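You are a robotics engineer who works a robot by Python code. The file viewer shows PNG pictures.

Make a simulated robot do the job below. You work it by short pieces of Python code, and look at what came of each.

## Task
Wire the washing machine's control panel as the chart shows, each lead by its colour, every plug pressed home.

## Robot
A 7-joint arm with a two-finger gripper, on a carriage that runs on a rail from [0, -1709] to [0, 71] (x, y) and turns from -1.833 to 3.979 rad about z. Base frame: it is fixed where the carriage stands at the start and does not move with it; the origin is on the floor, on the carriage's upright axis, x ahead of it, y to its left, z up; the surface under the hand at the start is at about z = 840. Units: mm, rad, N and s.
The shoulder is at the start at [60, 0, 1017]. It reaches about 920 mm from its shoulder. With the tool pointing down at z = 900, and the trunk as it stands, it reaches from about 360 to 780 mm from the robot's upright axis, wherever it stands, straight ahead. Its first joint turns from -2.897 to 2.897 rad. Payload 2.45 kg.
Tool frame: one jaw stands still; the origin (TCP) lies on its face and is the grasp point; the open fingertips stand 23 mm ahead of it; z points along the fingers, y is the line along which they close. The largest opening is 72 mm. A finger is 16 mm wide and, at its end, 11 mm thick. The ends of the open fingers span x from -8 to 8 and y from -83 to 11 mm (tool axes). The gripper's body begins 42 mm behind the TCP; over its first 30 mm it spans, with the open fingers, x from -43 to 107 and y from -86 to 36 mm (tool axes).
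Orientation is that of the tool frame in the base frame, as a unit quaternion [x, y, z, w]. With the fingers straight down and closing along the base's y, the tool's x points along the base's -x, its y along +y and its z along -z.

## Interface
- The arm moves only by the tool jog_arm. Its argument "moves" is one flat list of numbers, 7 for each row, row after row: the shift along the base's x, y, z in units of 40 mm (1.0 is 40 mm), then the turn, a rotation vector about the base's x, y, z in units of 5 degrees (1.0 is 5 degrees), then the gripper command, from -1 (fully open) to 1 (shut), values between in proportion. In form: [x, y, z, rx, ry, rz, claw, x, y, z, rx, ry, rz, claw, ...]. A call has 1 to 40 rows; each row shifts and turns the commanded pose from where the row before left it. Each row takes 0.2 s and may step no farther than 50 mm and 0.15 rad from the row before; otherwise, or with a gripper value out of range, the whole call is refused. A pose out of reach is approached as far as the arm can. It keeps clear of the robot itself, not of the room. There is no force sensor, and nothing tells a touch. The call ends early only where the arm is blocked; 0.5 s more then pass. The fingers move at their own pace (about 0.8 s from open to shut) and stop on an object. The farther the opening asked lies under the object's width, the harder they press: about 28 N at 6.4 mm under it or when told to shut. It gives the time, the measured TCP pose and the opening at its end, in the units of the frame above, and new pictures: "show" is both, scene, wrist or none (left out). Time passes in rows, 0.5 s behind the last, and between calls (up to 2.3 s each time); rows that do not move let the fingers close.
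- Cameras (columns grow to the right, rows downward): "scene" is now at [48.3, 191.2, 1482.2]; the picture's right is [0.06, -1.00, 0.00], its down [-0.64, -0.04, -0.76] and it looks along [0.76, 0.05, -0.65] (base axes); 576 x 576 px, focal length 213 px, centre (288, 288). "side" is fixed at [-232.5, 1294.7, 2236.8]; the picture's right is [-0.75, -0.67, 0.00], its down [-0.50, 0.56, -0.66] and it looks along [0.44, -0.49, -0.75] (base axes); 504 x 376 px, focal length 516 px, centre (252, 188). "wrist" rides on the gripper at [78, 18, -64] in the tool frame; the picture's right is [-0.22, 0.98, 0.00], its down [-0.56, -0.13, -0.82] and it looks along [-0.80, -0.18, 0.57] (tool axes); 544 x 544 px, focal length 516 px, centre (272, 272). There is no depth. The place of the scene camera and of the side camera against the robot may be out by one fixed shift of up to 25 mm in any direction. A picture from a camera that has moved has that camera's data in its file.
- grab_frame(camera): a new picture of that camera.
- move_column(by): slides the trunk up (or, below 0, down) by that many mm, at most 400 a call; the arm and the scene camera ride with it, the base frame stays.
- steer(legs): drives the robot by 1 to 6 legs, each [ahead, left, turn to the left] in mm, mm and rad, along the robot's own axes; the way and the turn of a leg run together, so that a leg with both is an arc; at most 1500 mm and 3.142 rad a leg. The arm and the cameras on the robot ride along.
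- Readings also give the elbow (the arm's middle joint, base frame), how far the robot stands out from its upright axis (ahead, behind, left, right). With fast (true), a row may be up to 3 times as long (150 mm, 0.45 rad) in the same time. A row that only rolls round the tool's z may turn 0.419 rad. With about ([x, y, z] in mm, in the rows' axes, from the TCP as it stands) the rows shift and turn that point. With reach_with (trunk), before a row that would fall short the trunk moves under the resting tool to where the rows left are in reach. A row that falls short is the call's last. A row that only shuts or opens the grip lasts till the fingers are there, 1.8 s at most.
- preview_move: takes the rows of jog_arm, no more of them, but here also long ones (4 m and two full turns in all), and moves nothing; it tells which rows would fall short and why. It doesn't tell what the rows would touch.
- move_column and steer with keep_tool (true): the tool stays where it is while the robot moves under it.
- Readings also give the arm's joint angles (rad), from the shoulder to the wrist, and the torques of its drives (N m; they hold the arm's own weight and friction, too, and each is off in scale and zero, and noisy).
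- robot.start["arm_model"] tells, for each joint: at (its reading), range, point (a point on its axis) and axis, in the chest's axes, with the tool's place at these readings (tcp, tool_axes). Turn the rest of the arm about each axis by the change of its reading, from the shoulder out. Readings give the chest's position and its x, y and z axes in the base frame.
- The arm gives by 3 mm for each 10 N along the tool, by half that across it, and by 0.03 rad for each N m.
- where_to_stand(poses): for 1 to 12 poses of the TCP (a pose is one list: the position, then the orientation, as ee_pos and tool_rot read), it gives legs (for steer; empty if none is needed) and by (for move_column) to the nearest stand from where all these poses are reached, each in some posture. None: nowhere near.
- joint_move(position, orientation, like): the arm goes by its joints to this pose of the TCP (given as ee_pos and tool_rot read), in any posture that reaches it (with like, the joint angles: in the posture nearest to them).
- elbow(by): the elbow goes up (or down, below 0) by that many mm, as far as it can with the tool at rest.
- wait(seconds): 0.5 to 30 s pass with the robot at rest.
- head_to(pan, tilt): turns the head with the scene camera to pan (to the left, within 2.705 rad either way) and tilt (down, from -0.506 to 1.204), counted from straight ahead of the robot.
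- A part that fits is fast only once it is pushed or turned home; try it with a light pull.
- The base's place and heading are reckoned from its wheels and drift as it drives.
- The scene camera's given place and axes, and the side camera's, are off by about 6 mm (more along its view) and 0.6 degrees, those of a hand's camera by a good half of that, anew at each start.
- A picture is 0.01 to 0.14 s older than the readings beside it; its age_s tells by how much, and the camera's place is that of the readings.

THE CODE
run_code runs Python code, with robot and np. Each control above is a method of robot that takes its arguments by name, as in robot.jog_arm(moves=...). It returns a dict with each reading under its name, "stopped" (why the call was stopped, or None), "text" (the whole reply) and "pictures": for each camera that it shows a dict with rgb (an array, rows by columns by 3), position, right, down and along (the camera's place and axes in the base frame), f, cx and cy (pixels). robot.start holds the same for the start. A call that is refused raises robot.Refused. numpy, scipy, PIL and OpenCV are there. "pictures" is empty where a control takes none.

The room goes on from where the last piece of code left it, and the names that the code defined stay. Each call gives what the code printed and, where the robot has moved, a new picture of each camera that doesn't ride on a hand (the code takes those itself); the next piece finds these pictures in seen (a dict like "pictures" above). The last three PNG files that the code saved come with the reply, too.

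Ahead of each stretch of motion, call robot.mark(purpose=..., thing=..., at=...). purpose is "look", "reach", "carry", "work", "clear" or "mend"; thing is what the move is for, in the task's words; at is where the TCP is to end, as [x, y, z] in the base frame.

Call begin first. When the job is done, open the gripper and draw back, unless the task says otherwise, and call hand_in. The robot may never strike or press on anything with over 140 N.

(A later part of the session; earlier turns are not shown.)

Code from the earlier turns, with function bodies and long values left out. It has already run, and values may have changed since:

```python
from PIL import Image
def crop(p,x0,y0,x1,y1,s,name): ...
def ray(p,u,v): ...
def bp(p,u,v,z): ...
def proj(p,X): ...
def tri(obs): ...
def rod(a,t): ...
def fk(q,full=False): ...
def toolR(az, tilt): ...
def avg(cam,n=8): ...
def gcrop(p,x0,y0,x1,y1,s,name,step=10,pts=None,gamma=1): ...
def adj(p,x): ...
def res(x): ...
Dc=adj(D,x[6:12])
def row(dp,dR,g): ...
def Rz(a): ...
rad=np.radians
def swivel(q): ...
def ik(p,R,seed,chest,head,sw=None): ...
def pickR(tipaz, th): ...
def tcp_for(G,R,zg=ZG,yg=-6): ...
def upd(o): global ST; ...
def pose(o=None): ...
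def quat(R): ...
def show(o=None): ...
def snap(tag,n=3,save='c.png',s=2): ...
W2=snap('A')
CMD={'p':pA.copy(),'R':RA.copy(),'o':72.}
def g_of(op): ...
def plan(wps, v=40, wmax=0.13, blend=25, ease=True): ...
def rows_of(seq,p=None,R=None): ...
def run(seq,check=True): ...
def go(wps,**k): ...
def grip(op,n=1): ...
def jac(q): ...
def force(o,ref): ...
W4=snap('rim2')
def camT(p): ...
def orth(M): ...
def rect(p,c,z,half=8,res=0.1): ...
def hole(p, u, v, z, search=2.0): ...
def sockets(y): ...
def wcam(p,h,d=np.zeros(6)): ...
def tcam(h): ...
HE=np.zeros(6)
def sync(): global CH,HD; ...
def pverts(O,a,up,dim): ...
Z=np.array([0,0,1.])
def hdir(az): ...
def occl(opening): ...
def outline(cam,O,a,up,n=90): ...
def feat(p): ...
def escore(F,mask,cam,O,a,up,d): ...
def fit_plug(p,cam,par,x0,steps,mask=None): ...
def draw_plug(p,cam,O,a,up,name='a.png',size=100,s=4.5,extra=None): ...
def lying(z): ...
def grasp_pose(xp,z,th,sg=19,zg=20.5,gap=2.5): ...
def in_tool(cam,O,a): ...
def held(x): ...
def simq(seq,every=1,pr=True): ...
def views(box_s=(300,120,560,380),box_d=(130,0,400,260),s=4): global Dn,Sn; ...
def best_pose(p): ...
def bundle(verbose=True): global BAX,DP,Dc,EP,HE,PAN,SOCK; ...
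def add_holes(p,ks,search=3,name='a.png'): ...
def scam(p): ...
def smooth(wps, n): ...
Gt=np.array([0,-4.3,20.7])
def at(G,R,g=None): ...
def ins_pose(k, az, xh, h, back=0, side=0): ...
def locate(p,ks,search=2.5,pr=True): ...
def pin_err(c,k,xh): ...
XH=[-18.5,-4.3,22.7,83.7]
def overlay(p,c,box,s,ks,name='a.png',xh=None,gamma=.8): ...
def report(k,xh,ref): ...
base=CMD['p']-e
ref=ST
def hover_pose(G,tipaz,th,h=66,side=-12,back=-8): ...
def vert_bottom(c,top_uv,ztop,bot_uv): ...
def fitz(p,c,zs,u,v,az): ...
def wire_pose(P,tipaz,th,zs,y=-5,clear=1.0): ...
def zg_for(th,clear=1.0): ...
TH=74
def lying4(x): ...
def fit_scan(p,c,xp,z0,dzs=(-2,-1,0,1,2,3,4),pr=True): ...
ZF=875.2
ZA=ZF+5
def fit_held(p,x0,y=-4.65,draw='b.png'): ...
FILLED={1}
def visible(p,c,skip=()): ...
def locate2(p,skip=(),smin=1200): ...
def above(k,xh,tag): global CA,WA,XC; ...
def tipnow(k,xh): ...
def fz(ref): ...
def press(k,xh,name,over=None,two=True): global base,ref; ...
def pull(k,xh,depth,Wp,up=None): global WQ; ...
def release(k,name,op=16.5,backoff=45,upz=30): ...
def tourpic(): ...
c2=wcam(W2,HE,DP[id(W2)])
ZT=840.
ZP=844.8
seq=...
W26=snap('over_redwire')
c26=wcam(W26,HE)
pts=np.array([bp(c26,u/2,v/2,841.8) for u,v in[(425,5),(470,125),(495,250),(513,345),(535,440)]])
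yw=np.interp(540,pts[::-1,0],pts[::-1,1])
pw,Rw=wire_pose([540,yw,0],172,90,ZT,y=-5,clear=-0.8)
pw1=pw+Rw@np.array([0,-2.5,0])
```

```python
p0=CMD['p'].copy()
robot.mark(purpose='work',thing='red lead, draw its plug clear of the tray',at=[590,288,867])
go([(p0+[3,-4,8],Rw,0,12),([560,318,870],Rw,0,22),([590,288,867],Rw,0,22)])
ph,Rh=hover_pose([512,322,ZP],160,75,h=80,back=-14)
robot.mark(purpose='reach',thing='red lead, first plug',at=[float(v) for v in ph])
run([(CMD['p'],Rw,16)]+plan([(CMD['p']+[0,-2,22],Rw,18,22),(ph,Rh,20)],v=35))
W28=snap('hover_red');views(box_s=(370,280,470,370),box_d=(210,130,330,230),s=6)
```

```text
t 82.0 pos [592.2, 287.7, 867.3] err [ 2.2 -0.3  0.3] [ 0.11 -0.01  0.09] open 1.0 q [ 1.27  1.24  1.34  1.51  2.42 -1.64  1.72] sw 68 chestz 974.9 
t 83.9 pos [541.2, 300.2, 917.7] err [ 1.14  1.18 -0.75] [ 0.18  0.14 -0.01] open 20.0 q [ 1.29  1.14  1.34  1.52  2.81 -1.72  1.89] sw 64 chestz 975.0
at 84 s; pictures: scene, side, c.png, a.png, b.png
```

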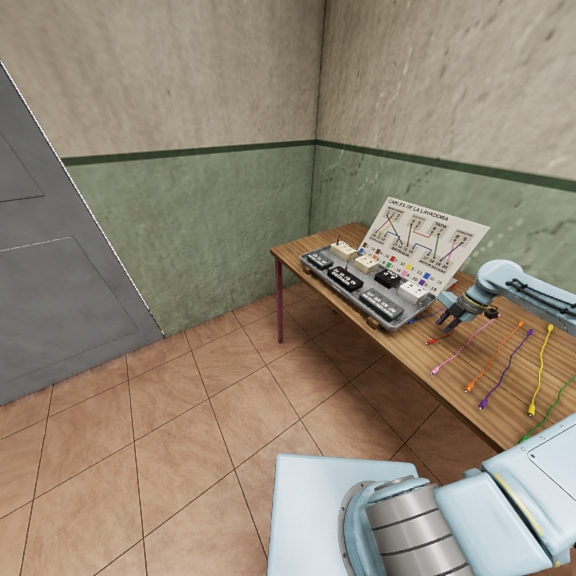

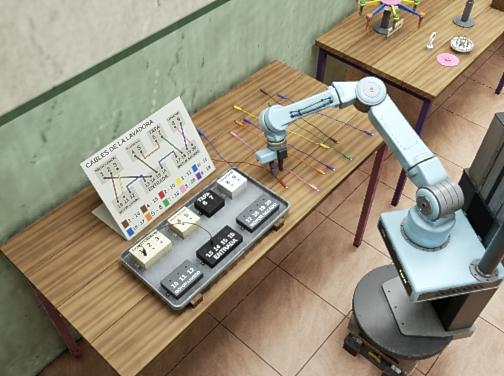

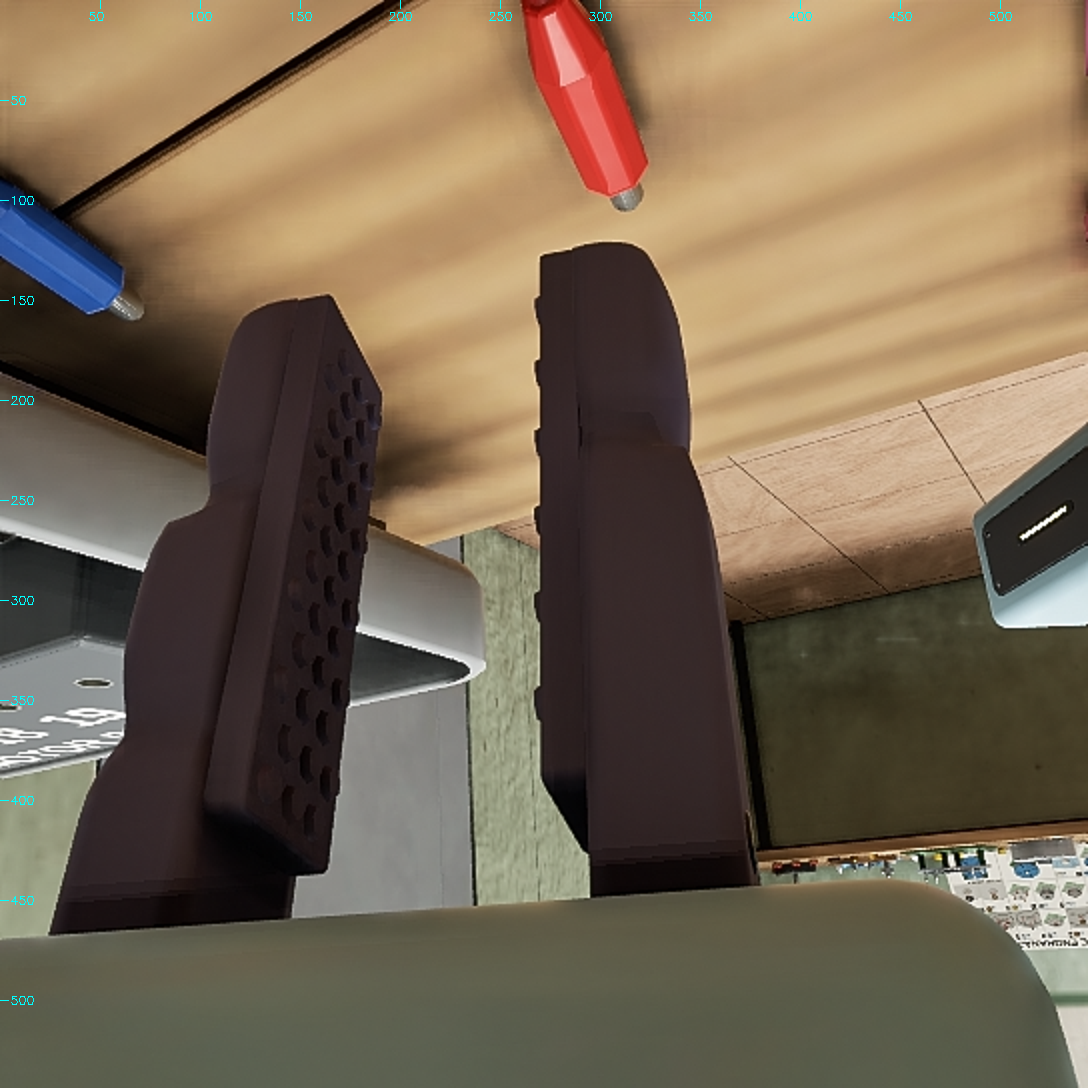

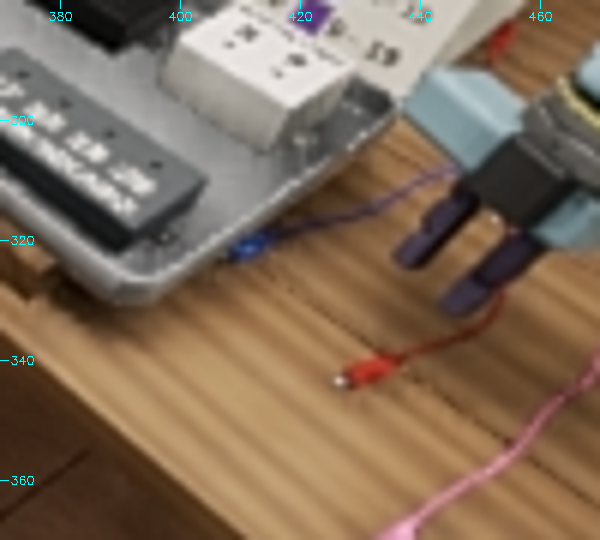

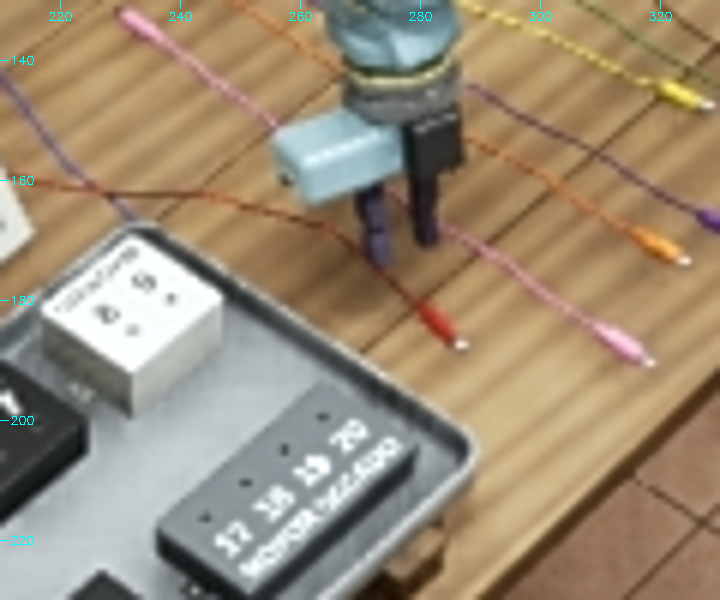

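```python
def find(p,back,tip,z,draw='a.png',dzs=(0,)):
    c=wcam(p,HE);B=bp(c,*back,z);T=bp(c,*tip,z);az=np.degrees(np.arctan2(*(T-B)[1::-1]));O=(B+34*hdir(rad(az))+T-7.5*hdir(rad(az)))/2
    x,zb,s=fit_scan(p,c,[O[0],O[1],az],z,dzs,pr=len(dzs)>1);print('len',round(np.linalg.norm(T-B),1),'plug',x,zb,round(s,2))
    if draw: draw_plug(p,c,*lying(zb)(x),draw,size=90,s=4)
    return x
def descend(xp,z,th,name,sg=18,op=18,gap=2.8,clear=1.3,tag='at'):
    global PG,RG,WG,XG,TH
    TH=th;PG,RG=grasp_pose(xp,z,rad(th),sg=sg,zg=zg_for(th,clear),gap=gap)
    robot.mark(purpose='reach',thing=name,at=[float(v) for v in PG])
    go([(PG+[0,0,16],RG,op,28),(PG,RG,op,9)])
    WG=snap(tag,save=None);c=wcam(WG,HE);xb,zb,sb=fit_scan(WG,c,xp,z,(-1,0,1,2),pr=False)
    O,a,_=lying(zb)(xb);Ot,at_=in_tool(c,O,a);XG=(Ot,at_);print('plug',xb,zb,round(sb,2),'in tool',Ot,at_,'zg',round(Ot[2]-Ot[0]*at_[2]/at_[0],2))
    im=draw_plug(WG,c,O,a,Z,None,size=136,s=2.8);Image.fromarray(im).save('b.png')
def close(dz=0,along=0):
    global XH
    Ot,at_=XG;ymid=Ot[1]-at_[1]*17;sh=np.clip(ymid+4.9,-4,0)
    pc=CMD['p']+RG@np.array([0,sh,0])+[0,0,dz]+along*RG@at_
    run([(pc,RG,CMD['o']),(pc,RG,0),(pc,RG,0)],check=False)
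    W=snap('held',save=None);XH=fit_held(W,[Ot[0],-4.65,Ot[2],TH],draw='c.png');print('zg',round(XH[2]+XH[0]/np.tan(rad(XH[3])),2))
xp=find(W28,(271,0),(313,98),ZP,dzs=(-1,0,1))
descend(xp,ZP,74,'red lead, first plug',sg=19)
```

```text
843.8 [493.68 310.69 167.25] 6.6
844.8 [494.83 310.21 167.  ] 6.61
845.8 [495.95 309.7  166.83] 6.45
len 41.1 plug [494.83 310.21 167.  ] 844.8 6.61
t 85.3 pos [518.1, 297.9, 864.1] err [ 0.64  0.41 -1.31] [ 0.25  0.05 -0.13] open 17.5 q [ 1.31  1.22  1.33  1.63  2.7  -1.66  1.83] sw 67 chestz 971.9 
plug [496.11 309.98 166.67] 845.8 5.99 in tool [-17.41  -7.39  24.64] [-0.96 -0.    0.28] zg 19.62
at 85 s; pictures: scene, side, a.png, b.png
```

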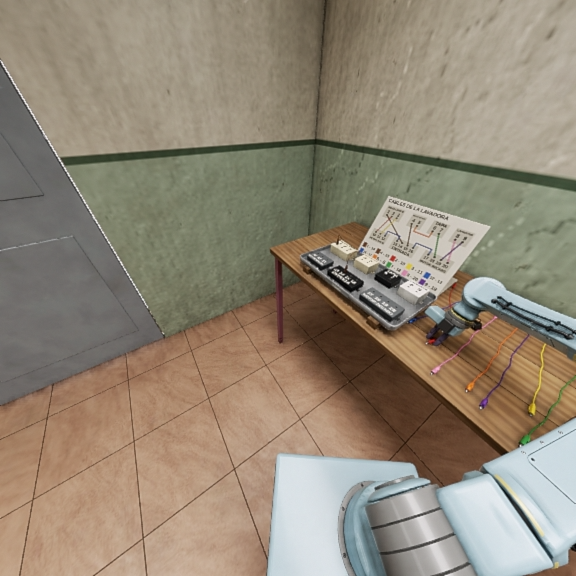

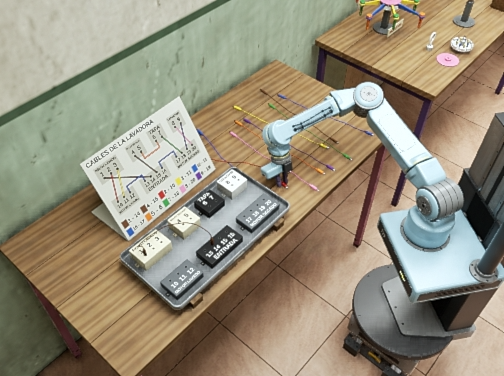

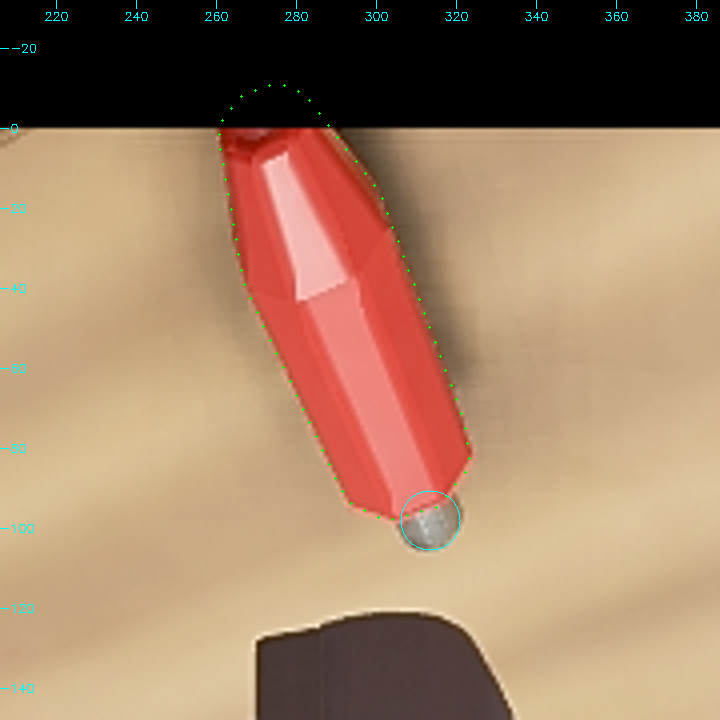

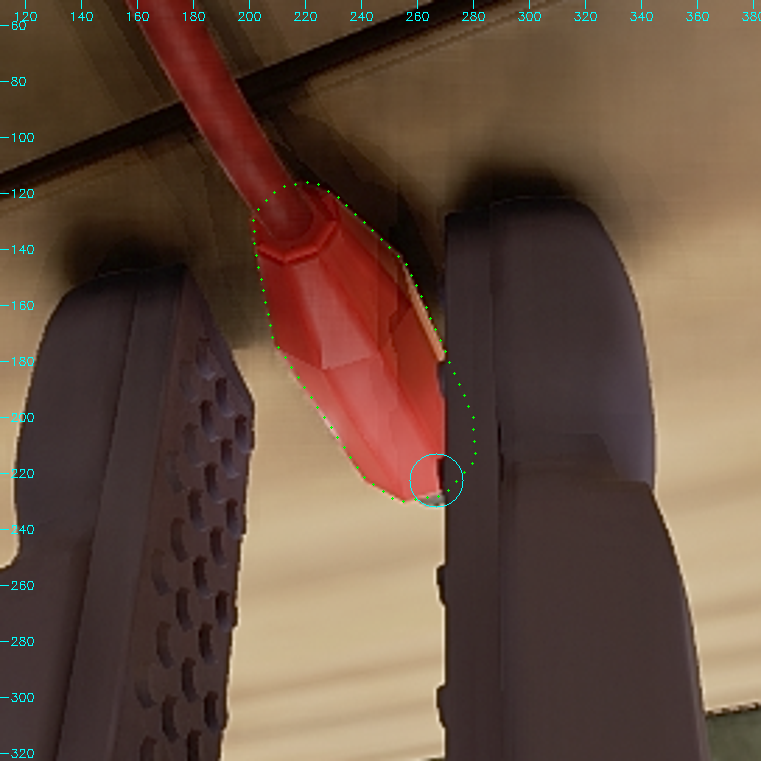

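```python
close()
def gpt(xh): return np.array([0,-4.65,xh[2]+xh[0]/np.tan(rad(xh[3]))])
def lift_to_aisle(name,G=(515,490,1275),az=30,ylift=None,xl=615):
    global Gt
    Gt=gpt(XH);th=XH[3];p0=CMD['p'].copy();R0_=CMD['R'].copy();y=p0[1]-10 if ylift is None else ylift
    R1=toolR(rad(az),rad(th))
    s1=plan([(p0+[5,0,40],R0_,0,25),([xl-30,y,1080],toolR(rad(5),rad(22)),0),([xl,y,1220],toolR(rad(20),rad(th-14)),0),(at([xl-10,y+20,1290],R1),R1,0,25)],v=44,wmax=.14)
    keep=dict(CMD);CMD.update(p=s1[-1][0],R=s1[-1][1]);dist=np.linalg.norm(at(G,R1)-CMD['p'])
    s2=smooth([(at(G,R1),R1,0)],int(max(10,dist/24)));CMD.update(keep)
    robot.mark(purpose='carry',thing=name,at=[float(v) for v in s2[-1][0]])
    run(s1+s2)
    upd(robot.wait(seconds=2))
    global WH
    WH=snap('over_aisle',n=1);views(box_s=(360,230,460,330),box_d=(200,150,300,250),s=6)
print(ST['opening'])
if 8<ST['opening']<11: lift_to_aisle('red lead')
```

```text
t 86.2 pos [517.5, 299.0, 864.3] err [-0.51 -0.87 -1.11] [ 0.25  0.05 -0.13] open 9.0 q [ 1.3   1.22  1.33  1.62  2.7  -1.66  1.83] sw 67 chestz 972.0 
held [-17.47  -4.65  25.21  74.21] [np.float64(5.01), np.float64(5.01), np.float64(5.01), np.float64(5.01), np.float64(5.0), np.float64(5.0), np.float64(4.66), np.float64(4.65), np.float64(4.45)]
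zg 20.27
9.0
t 92.0 pos [498.9, 475.2, 1278.1] err [-1.53 -1.02 -2.41] [-0.26  0.05 -0.09] open 9.0 q [ 1.19  0.87  1.91  1.69  1.53 -1.4   1.65] sw 72 chestz 974.2
at 96 s; pictures: scene, side, c.png, a.png, b.png
```

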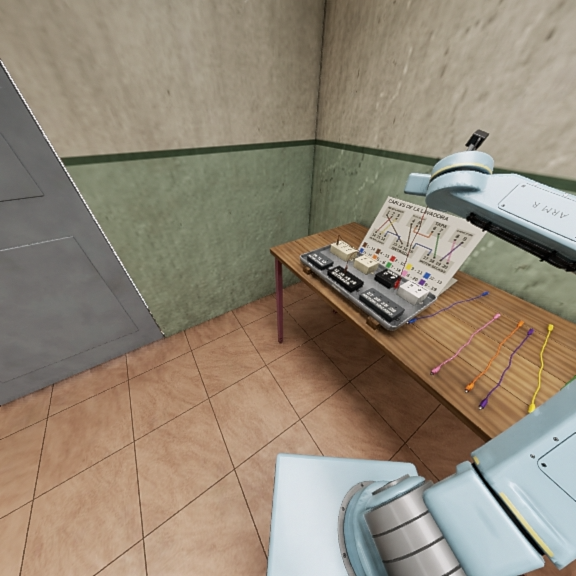

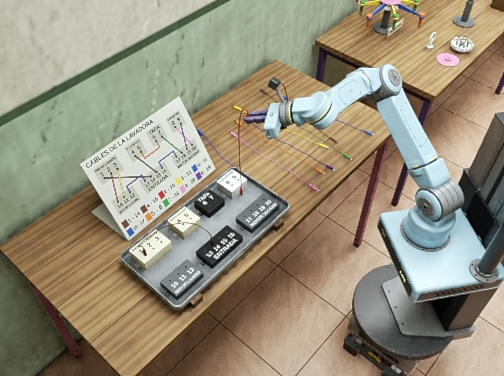

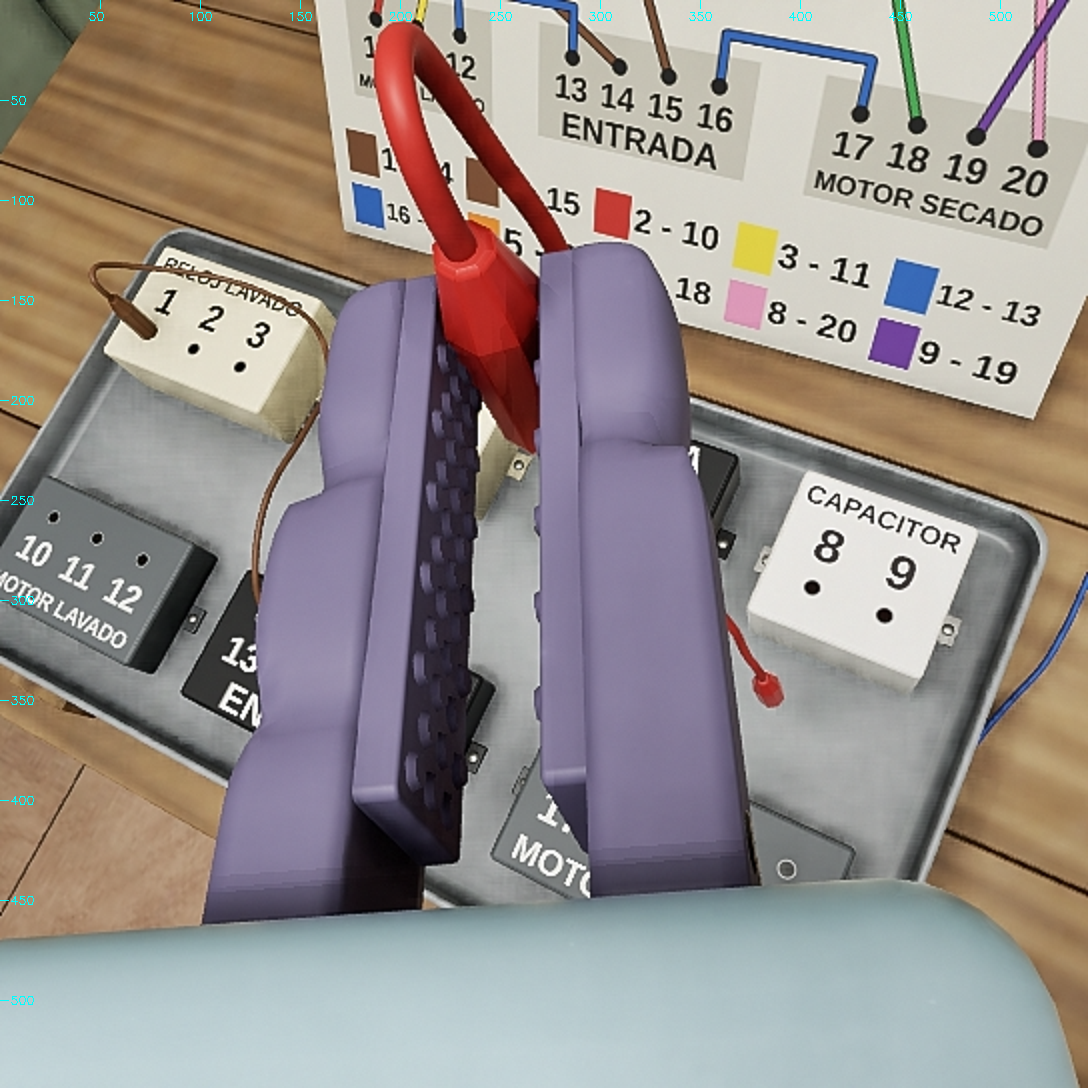

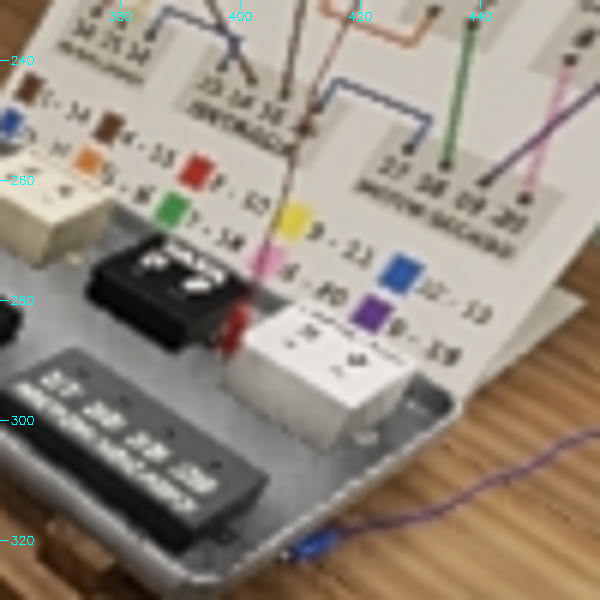

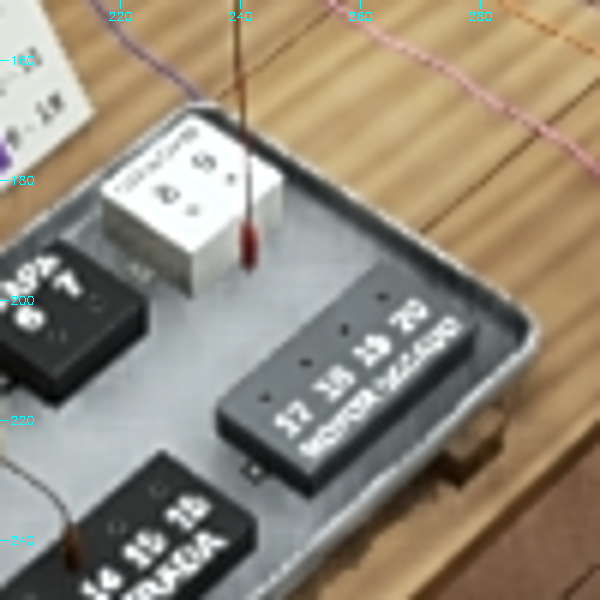

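```python
def hanging(wuv,duv,suv):
    c=wcam(WH,HE);ob=[(c,*wuv)] if wuv else []
    if duv: ob.append((Dc,*duv))
    if suv: ob.append((scam(Sn),*suv))
    X,e=tri(ob);G=CMD['p']+CMD['R']@Gt;print('hanging',X,e,'offset',X-G);return X-G
off=hanging((384,345),(241.5,191),(399,285.3))
def lay_path(off,tipxy,az=30):
    R=toolR(rad(az),rad(XH[3]));zt=ZF-(off[2]-24);x,y=tipxy[0]-off[0],tipxy[1]-off[1]
    return [(at([x,y-3,zt+14],R),R,0,14),(at([x,y+4,zt-5],R),R,0,12),(at([x+4,y+48,zt-44],R),R,0,22)],R,(x,y,zt)
wp,R1,(x,y,zt)=lay_path(off,(547,490));print(x,y,zt)
pI,RI=ins_pose(2,38,XH,7)
wp+=[(at([x+14,640,1115],R1),R1,0,35),(at([565,770,1040],RI),RI,0,35),(pI+[-4,-6,40],RI,0,25),(pI,RI,0,12)]
seq=plan(wp);simq(seq+[(pI-[0,0,18],RI,0)],4)
robot.mark(purpose='carry',thing='red lead',at=[float(v) for v in pI])
run(seq);above(2,XH,'above2');tourpic()
```

```text
hanging [544.81 486.09 940.97] [array([-13.2,  -3.9]), array([ 0.6, -0.7]), array([2. , 1.5])] offset [  29.81   -3.91 -334.03]
517.1917345762683 493.9122961272518 1233.2332845308433
0 [ 500.97  476.45 1273.66] [ 1.19  0.88  1.91  1.7   1.52 -1.39  1.66] 0.0 0.02 
4 [ 503.73  496.32 1222.95] [ 1.13  0.94  1.83  1.78  1.41 -1.42  1.77] 0.0 0.04 
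8 [ 512.27  583.53 1152.82] [ 0.88  1.05  1.64  1.67  1.25 -1.46  1.88] 0.0 0.08 
12 [ 536.3   696.51 1079.37] [ 0.6   1.18  1.45  1.36  1.05 -1.25  1.79] 0.0 0.1 
16 [ 572.22  787.47 1015.33] [ 0.34  1.33  1.32  0.86  0.95 -0.9   1.56] 0.0 0.13 
20 [586.03 810.07 965.22] [ 0.24  1.43  1.28  0.64  0.9  -0.76  1.5 ] 0.0 0.02 
22 [586.61 810.94 941.42] [ 0.24  1.46  1.27  0.64  0.85 -0.75  1.54] 0.0 0.04 
t 101.5 pos [586.8, 812.5, 958.3] err [ 0.19  1.56 -1.12] [ 0.11 -0.02 -0.03] open 9.0 q [ 0.24  1.47  1.37  0.62  0.83 -0.78  1.47] sw 78 chestz 974.7 
 hole 3 [-0.01  0.28] 7128 
held [-17.53  -4.65  25.77  73.73] [np.float64(4.94), np.float64(4.94), np.float64(4.94), np.float64(4.94), np.float64(4.94), np.float64(4.94), np.float64(4.34), np.float64(4.33), np.float64(2.18)]
pin err (array([1.36, 1.39, 5.48]), array([0.39, 0.4 ])) with earlier fit [0.88 1.02 5.69]
at 103 s; pictures: scene, side, c.png, a.png, b.png
```

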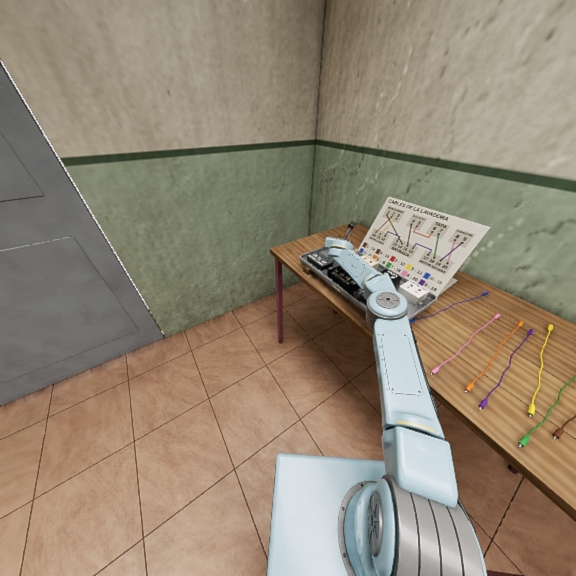

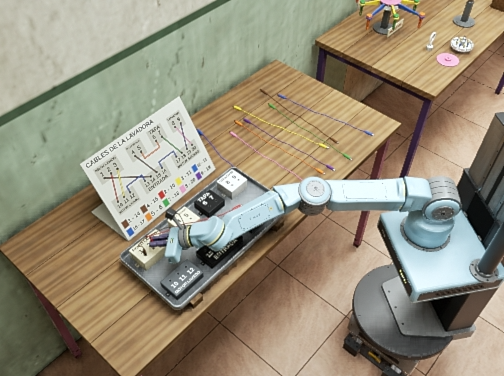

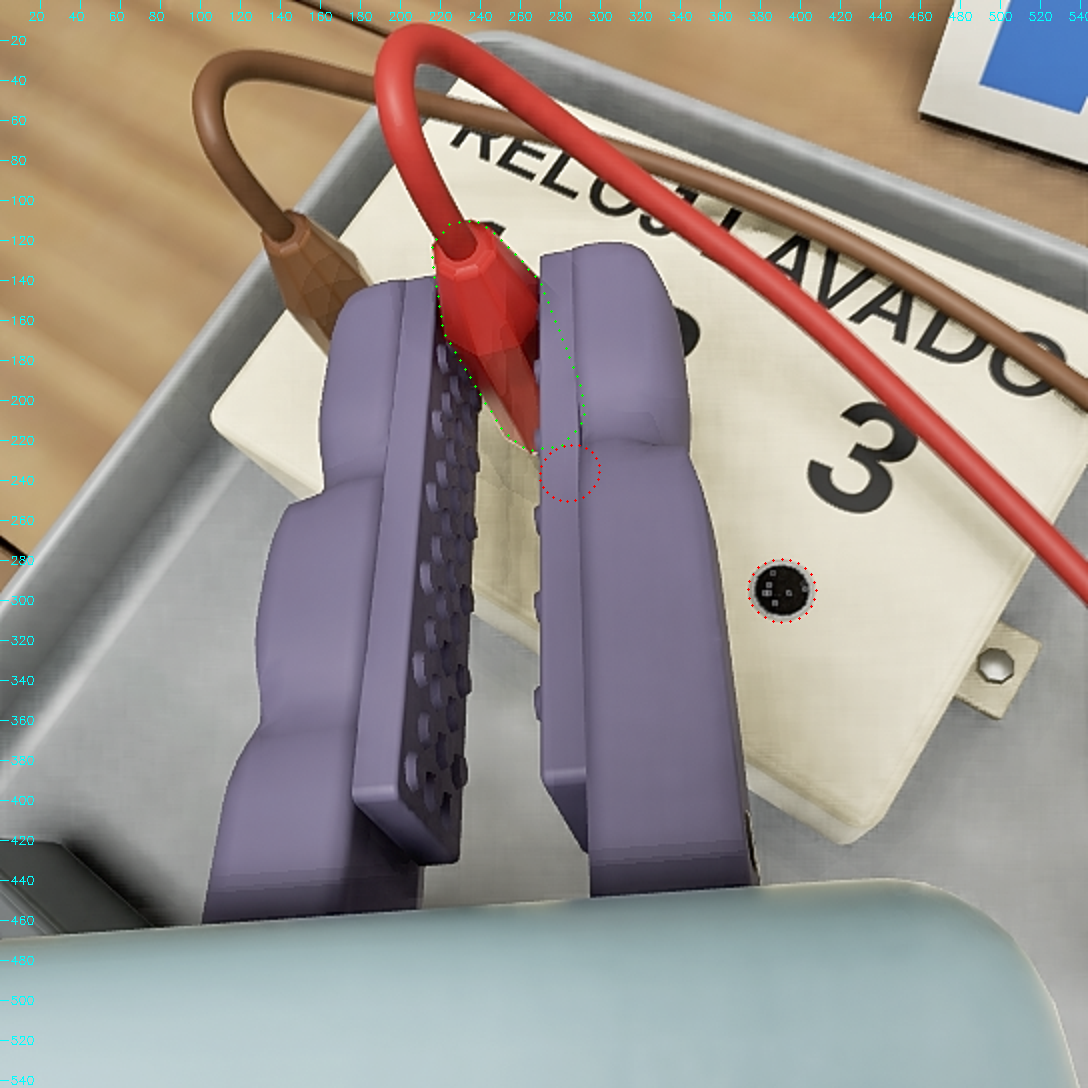

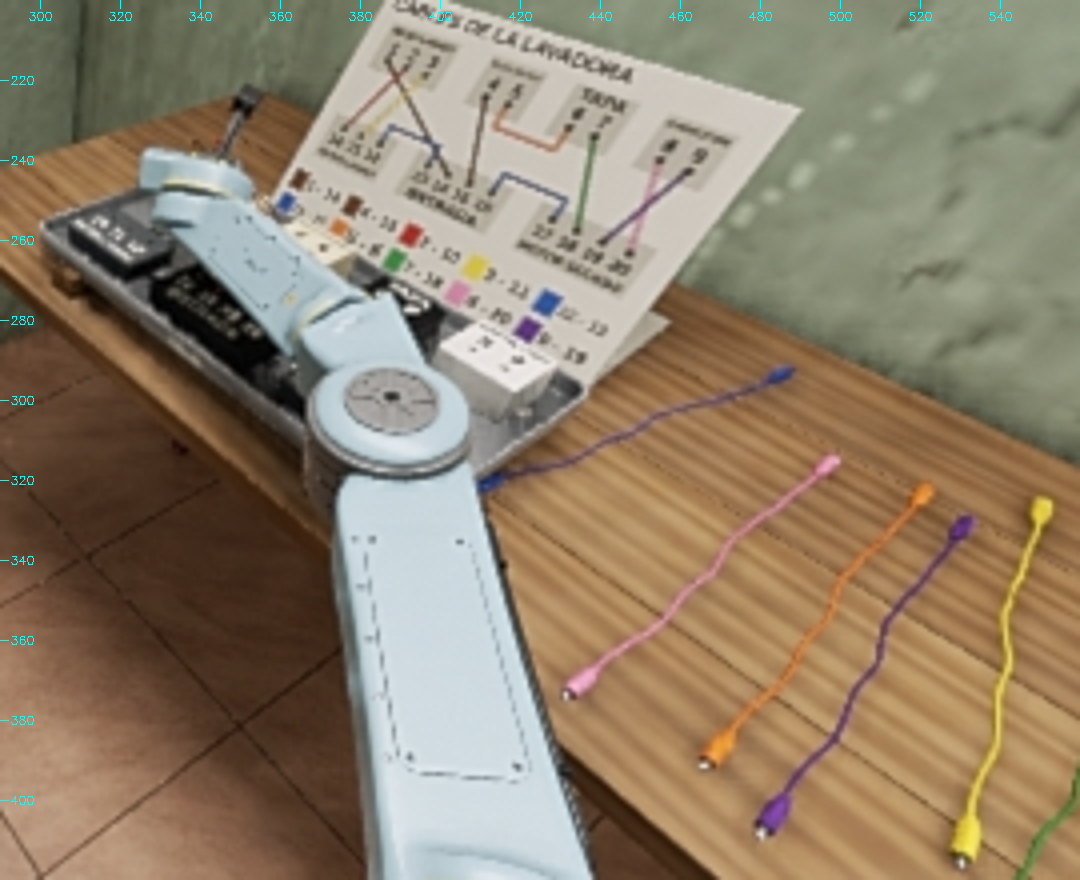

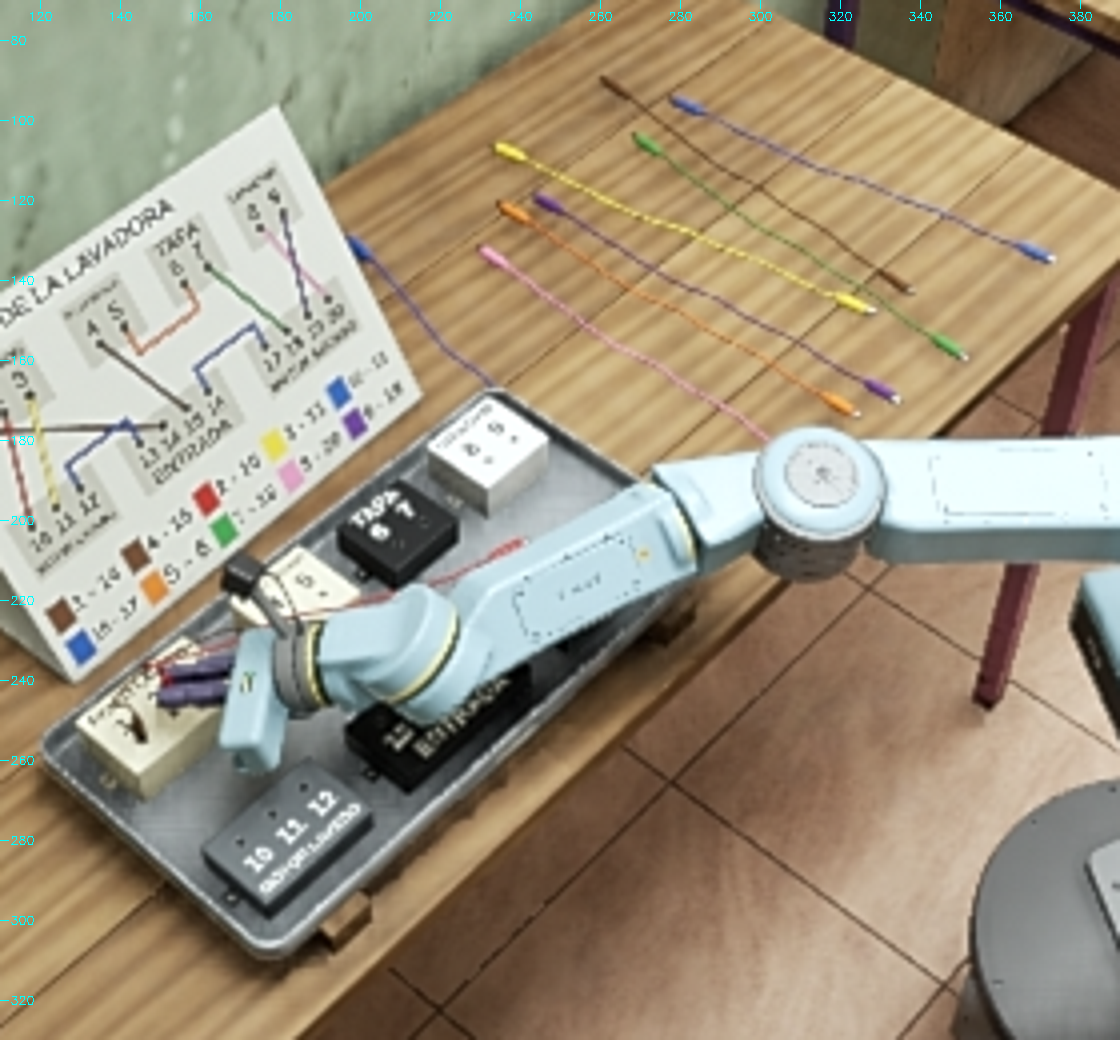

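```python
def pull(k,xh,depth,Wp,up=3.8):
    global WQ
    go([(base+[0,0,depth+up],None,0,7)],ease=False);F=fz(ref)
    WQ=snap(f'pulled{k}',n=2,save=None);cq=locate2(WQ);e2=pin_err(cq,k,xh)[0];lag=(CMD['p']-cq['bt'])[2];print('   pull Fz',round(F,1),'tip',e2,'moved',round(e2[2]-depth,2),'lag',round(lag,1))
    Image.fromarray(np.hstack([overlay(p,cq,(150,70,450,330),2,[],None,xh=xh) for p in (WA,Wp,WQ)])).save('b.png')
    ok=e2[2]-depth<1.0 and F>2
    if ok: FILLED.add(k)
    globals()['SEAT']=depth
    print('HOLDS' if ok else 'CHECK PULL');return ok
XH=(XH+XC)/2;ok=press(2,XH,'red');print(ST['elbow'])
```

```text
t 103.7 pos [586.1, 808.8, 948.3] err [ 0.61 -0.94  1.46] [ 0.45 -0.24  0.03] open 9.0 q [ 0.25  1.48  1.37  0.65  0.79 -0.78  1.52] sw 77 chestz 976.0 
   tip [-0.14 -1.68 -4.04] Fz -5.3
t 104.7 pos [585.0, 810.3, 940.9] err [-0.49  0.56  8.95] [ 0.88 -0.7   0.07] open 9.0 q [ 0.25  1.49  1.36  0.66  0.75 -0.78  1.55] sw 77 chestz 975.9 
   tip [ -0.98   0.08 -11.22] Fz -19.9
 hole 3 [-0.51 -0.15] 11594 
   by camera [ -0.05   0.28 -10.9 ]
t 105.5 pos [585.4, 810.7, 941.4] err [-0.09  0.96 -5.34] [-0.04  0.19  0.07] open 9.0 q [ 0.25  1.48  1.36  0.66  0.8  -0.79  1.52] sw 77 chestz 974.4 
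 hole 3 [-0.35 -0.77] 10712 
   pull Fz 6.5 tip [ -0.25   0.02 -10.56] moved 0.34 lag 4.7
HOLDS
[331.6, 399.9, 1001.8]
at 106 s; pictures: scene, side, b.png
```

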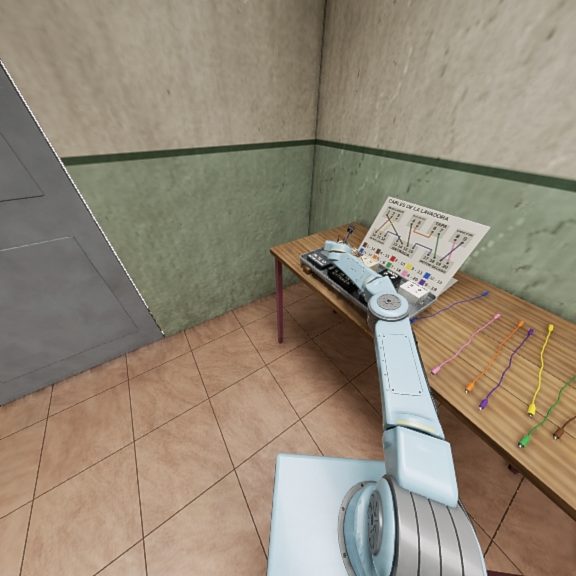

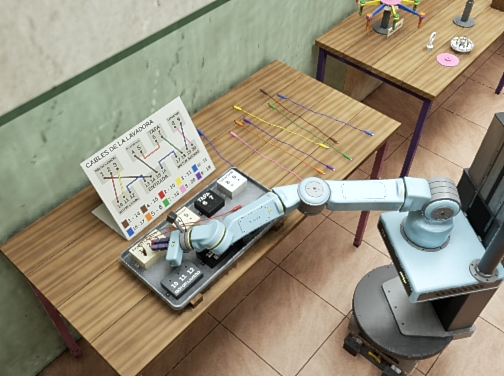

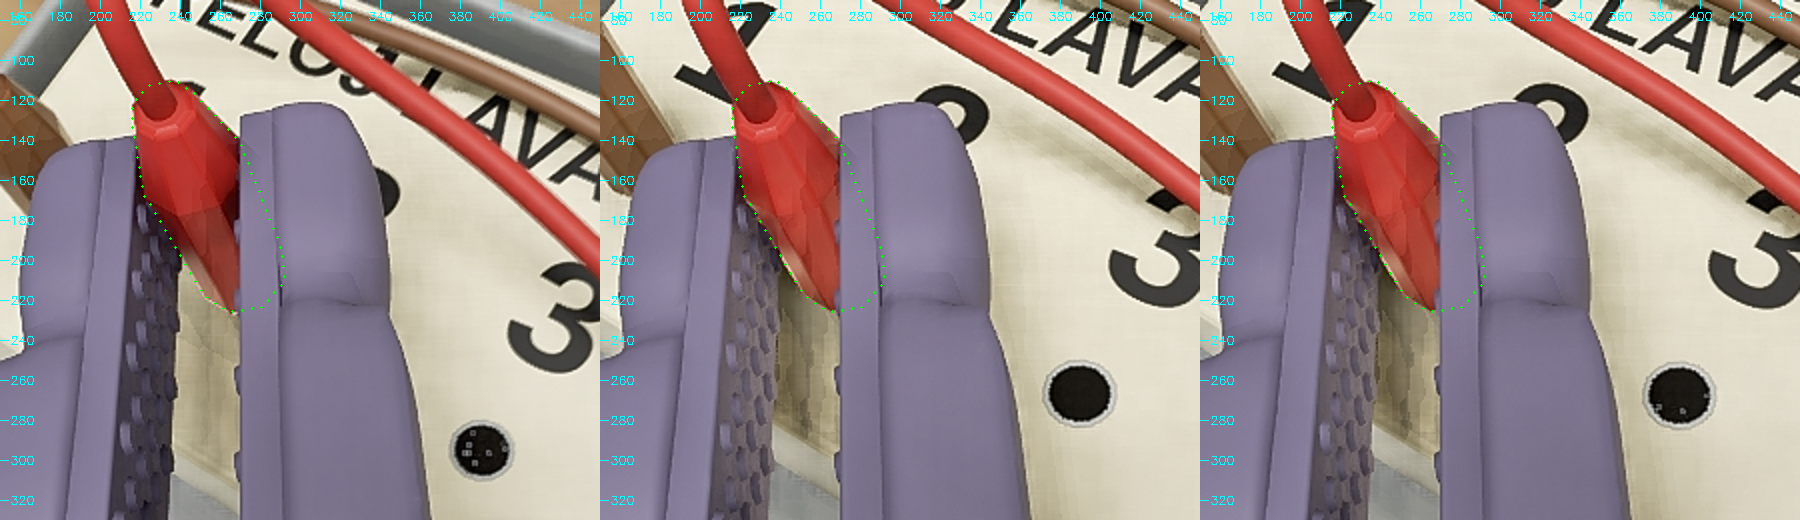

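```python
release(2,'red')
Xf=bp(Dc,236.3,206.8,ZA);print(Xf)
ph,Rh=hover_pose([Xf[0],Xf[1],ZA],-97,76,h=72,back=-16)
seq=plan([(CMD['p']+[-12,-20,60],toolR(rad(45),rad(62)),20),([540,640,1050],toolR(rad(68),rad(22)),20),(ph+[0,3,25],Rh,20),(ph,Rh,20,20)],v=44,wmax=.145)
robot.mark(purpose='reach',thing='red lead, second plug',at=[float(v) for v in ph])
run(seq);WV=snap('hover_r2');views(box_s=(290,200,470,350),box_d=(110,140,330,330),s=4)
```

```text
t 107.0 pos [553.2, 780.2, 974.4] err [ 1.32  0.53 -0.04] [-0.09  0.35  0.07] open 16.8 q [ 0.4   1.42  1.42  1.02  0.81 -1.03  1.67] sw 79 chestz 976.6 
[545.83 515.   880.2 ]
t 113.3 pos [562.3, 545.2, 944.9] err [ 0.55 -1.03 -1.29] [-0.15  0.14  0.04] open 19.8 q [ 0.04  1.19 -0.73  0.52 -0.24  2.1   1.51] sw -39 chestz 974.3
at 113 s; pictures: scene, side, c.png, a.png, b.png
```

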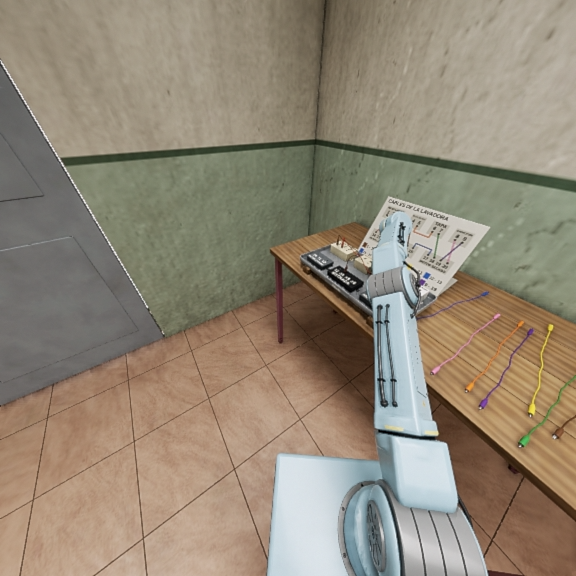

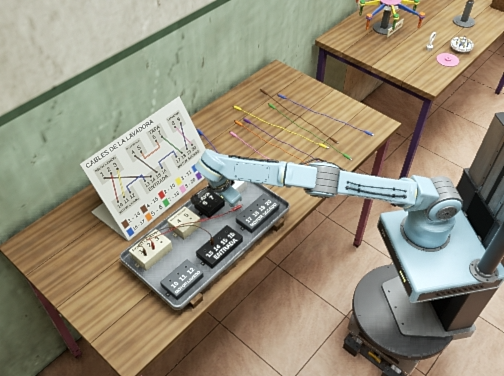

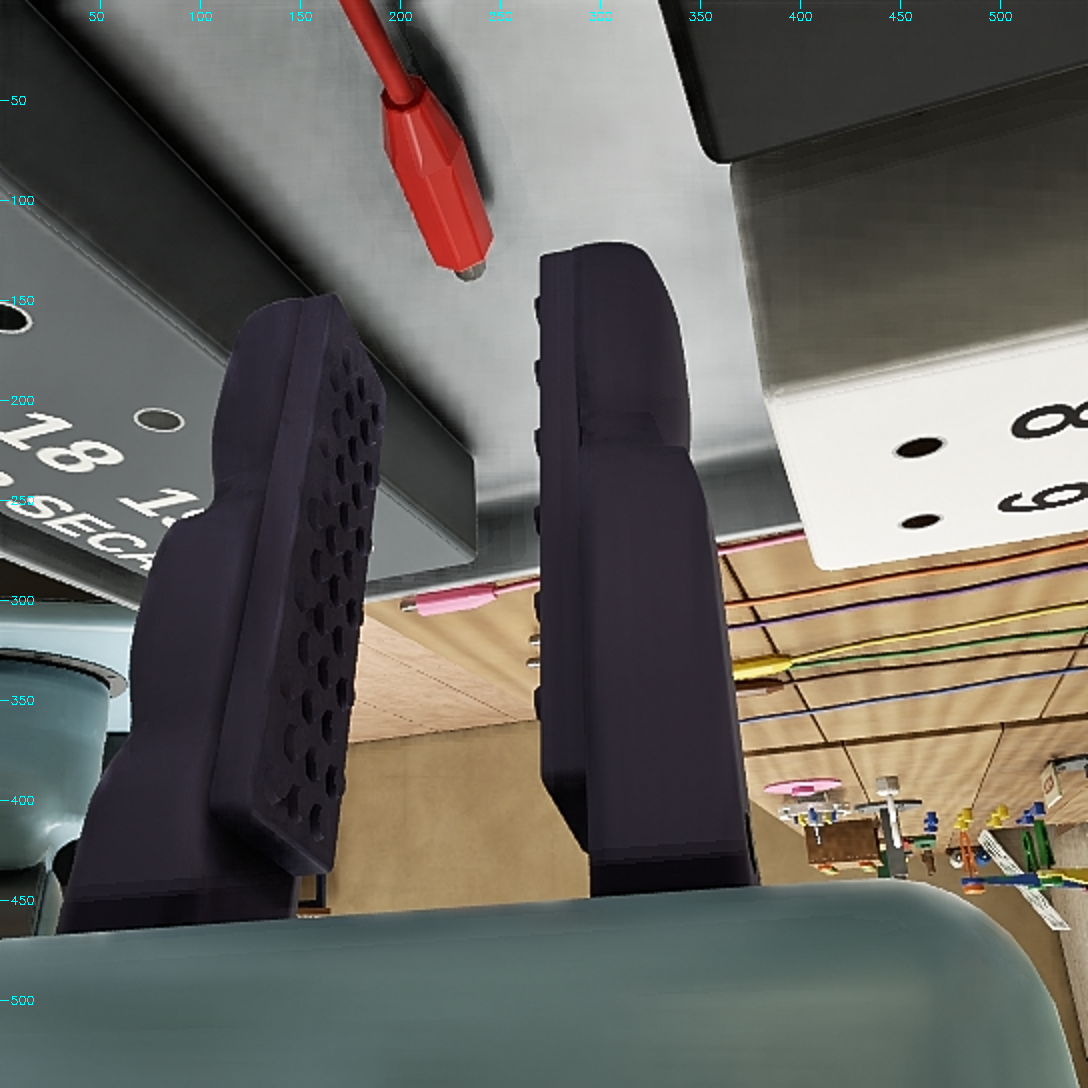

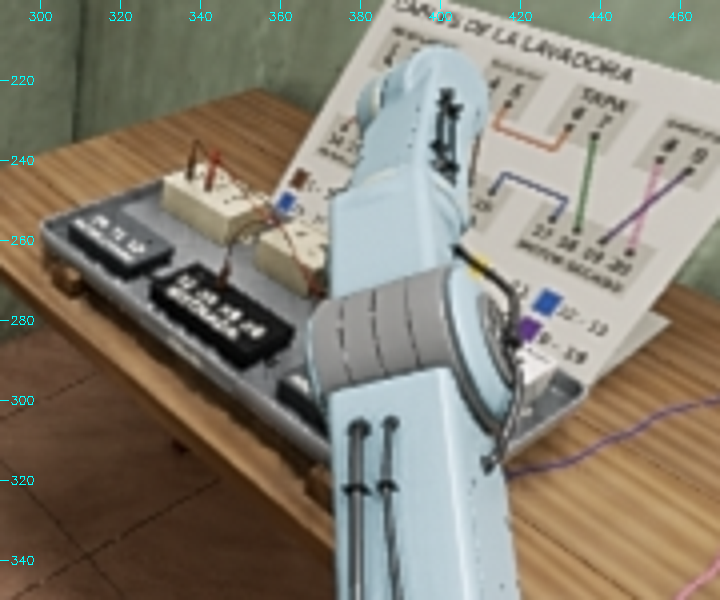

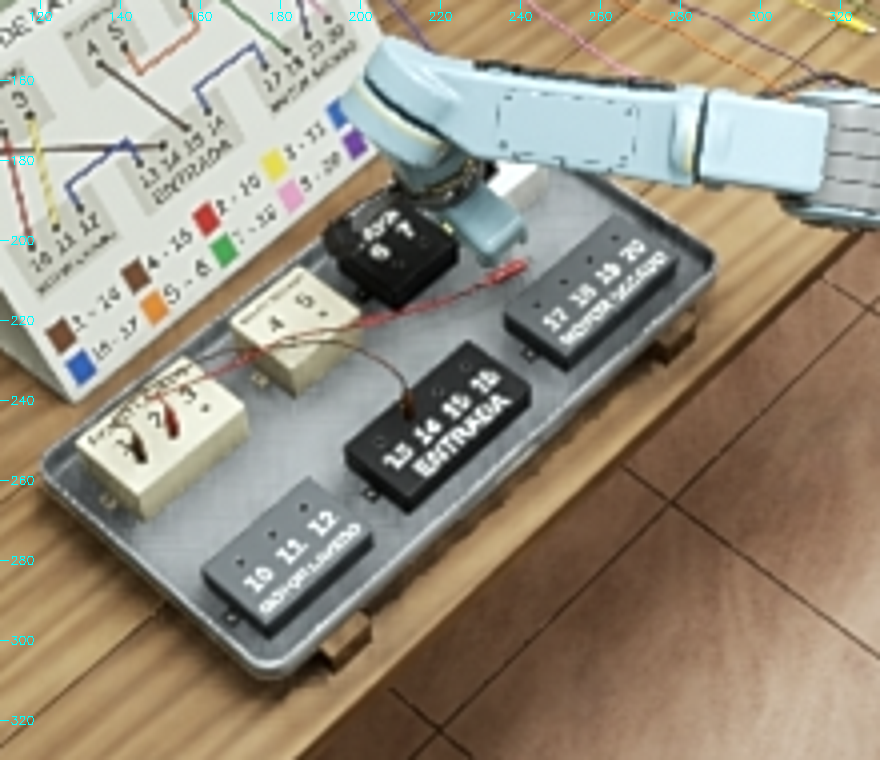

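```python
xp=find(WV,(202,45),(235,133),ZA,dzs=(-2,-1,0,1))
pg,Rg=grasp_pose(xp,ZA,rad(74),sg=18,zg=zg_for(74,1.3),gap=2.8)
xh_=[-17,-4.65,25.3,74]
for az in (25,40,55):
    pI,RI=ins_pose(10,az,xh_,7)
    wp=[(pg,Rg,18),(pg+[0,0,45],Rg,0,20),([530,600,1030],toolR(rad(65),rad(18)),0),([490,780,1030],toolR(rad(az+8),rad(60)),0),(pI+[0,0,25],RI,0),(pI,RI,0,10)]
    seq=plan(wp,v=38,wmax=.14);print(az,len(seq));simq(seq,4);print(robot.preview_move(moves=rows_of(seq))['text'])
```

```text
878.2 [ 535.26  498.22 -100.05] 6.42
879.2 [535.74 499.11 -99.99] 6.1
880.2 [ 536.22  500.45 -100.26] 5.74
881.2 [536.6  500.08 -99.66] 5.71
len 38.3 plug [ 535.26  498.22 -100.05] 878.2 6.42
25 21
0 [556.5  537.29 930.43] [-0.01  1.16 -0.75  0.67 -0.18  1.98  1.56] 0.0 0.15 
4 [543.79 534.07 960.19] [-0.06  1.06 -0.78  0.82 -0.08  1.88  1.63] 0.0 0.1 
8 [ 529.14  603.88 1030.  ] [-0.18  0.9  -0.86  1.01  0.45  1.44  1.95] 0.0 0.13 
12 [ 504.8  713.4 1030. ] [-0.4   0.93 -0.86  1.13  0.72  0.7   2.57] 0.0 0.19 
16 [477.8  823.61 991.96] [-0.47  1.17 -0.75  0.85 -0.55  0.41  4.29] 0.0 0.51 LIM
20 [470.16 850.93 943.12] [-0.44  1.32 -0.71  0.66 -0.88  0.56  4.59] 0.0 0.02 LIM
would fall short: row 17, 18 (row 17: joint 7 at its end (1 is at the shoulder); short by 24.0 mm and 0.07 rad; another posture of the arm reaches the last pose; with reach_with the robot looks for a place from which the rows are in reach)
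40 20
0 [556.5  537.29 930.43] [-0.01  1.16 -0.75  0.67 -0.18  1.98  1.56] 0.0 0.15 
4 [543.78 534.09 960.21] [-0.06  1.06 -0.78  0.82 -0.08  1.88  1.63] 0.0 0.1 
8 [ 528.98  604.59 1030.  ] [-0.18  0.9  -0.86  1.01  0.46  1.44  1.95] 0.0 0.14 
12 [ 500.76  731.6  1030.  ] [-0.4   0.94 -0.86  1.14  1.01  0.68  2.26] 0.0 0.19 
16 [473.93 847.26 967.95] [-0.46  1.2  -0.75  0.91  1.83 -0.11  2.12] 0.0 0.54 
19 [473.93 847.26 943.12] [-0.46  1.23 -0.74  0.92  1.52 -0.13  2.46] 0.0 0.06 
every row is in reach
55 20
0 [556.62 537.51 930.81] [-0.    1.16 -0.75  0.66 -0.18  1.98  1.56] 0.0 0.15 
4 [544.17 532.23 958.25] [-0.06  1.07 -0.78  0.81 -0.1   1.89  1.63] 0.0 0.08 
8 [ 530.22  598.96 1028.9 ] [-0.17  0.91 -0.86  1.    0.43  1.48  1.93] 0.0 0.13 
12 [ 500.87  731.07 1030.  ] [-0.34  0.94 -0.86  1.12  1.16  0.85  1.92] 0.0 0.2 
16 [478.53 844.69 967.35] [-0.42  1.17 -0.76  1.    2.48  0.32  1.15] 0.0 0.46 
19 [478.53 844.69 943.12] [-0.42  1.21 -0.75  1.    2.6   0.35  1.03] 0.0 0.02 
every row is in reach
at 113 s; pictures: scene, side, a.png
```

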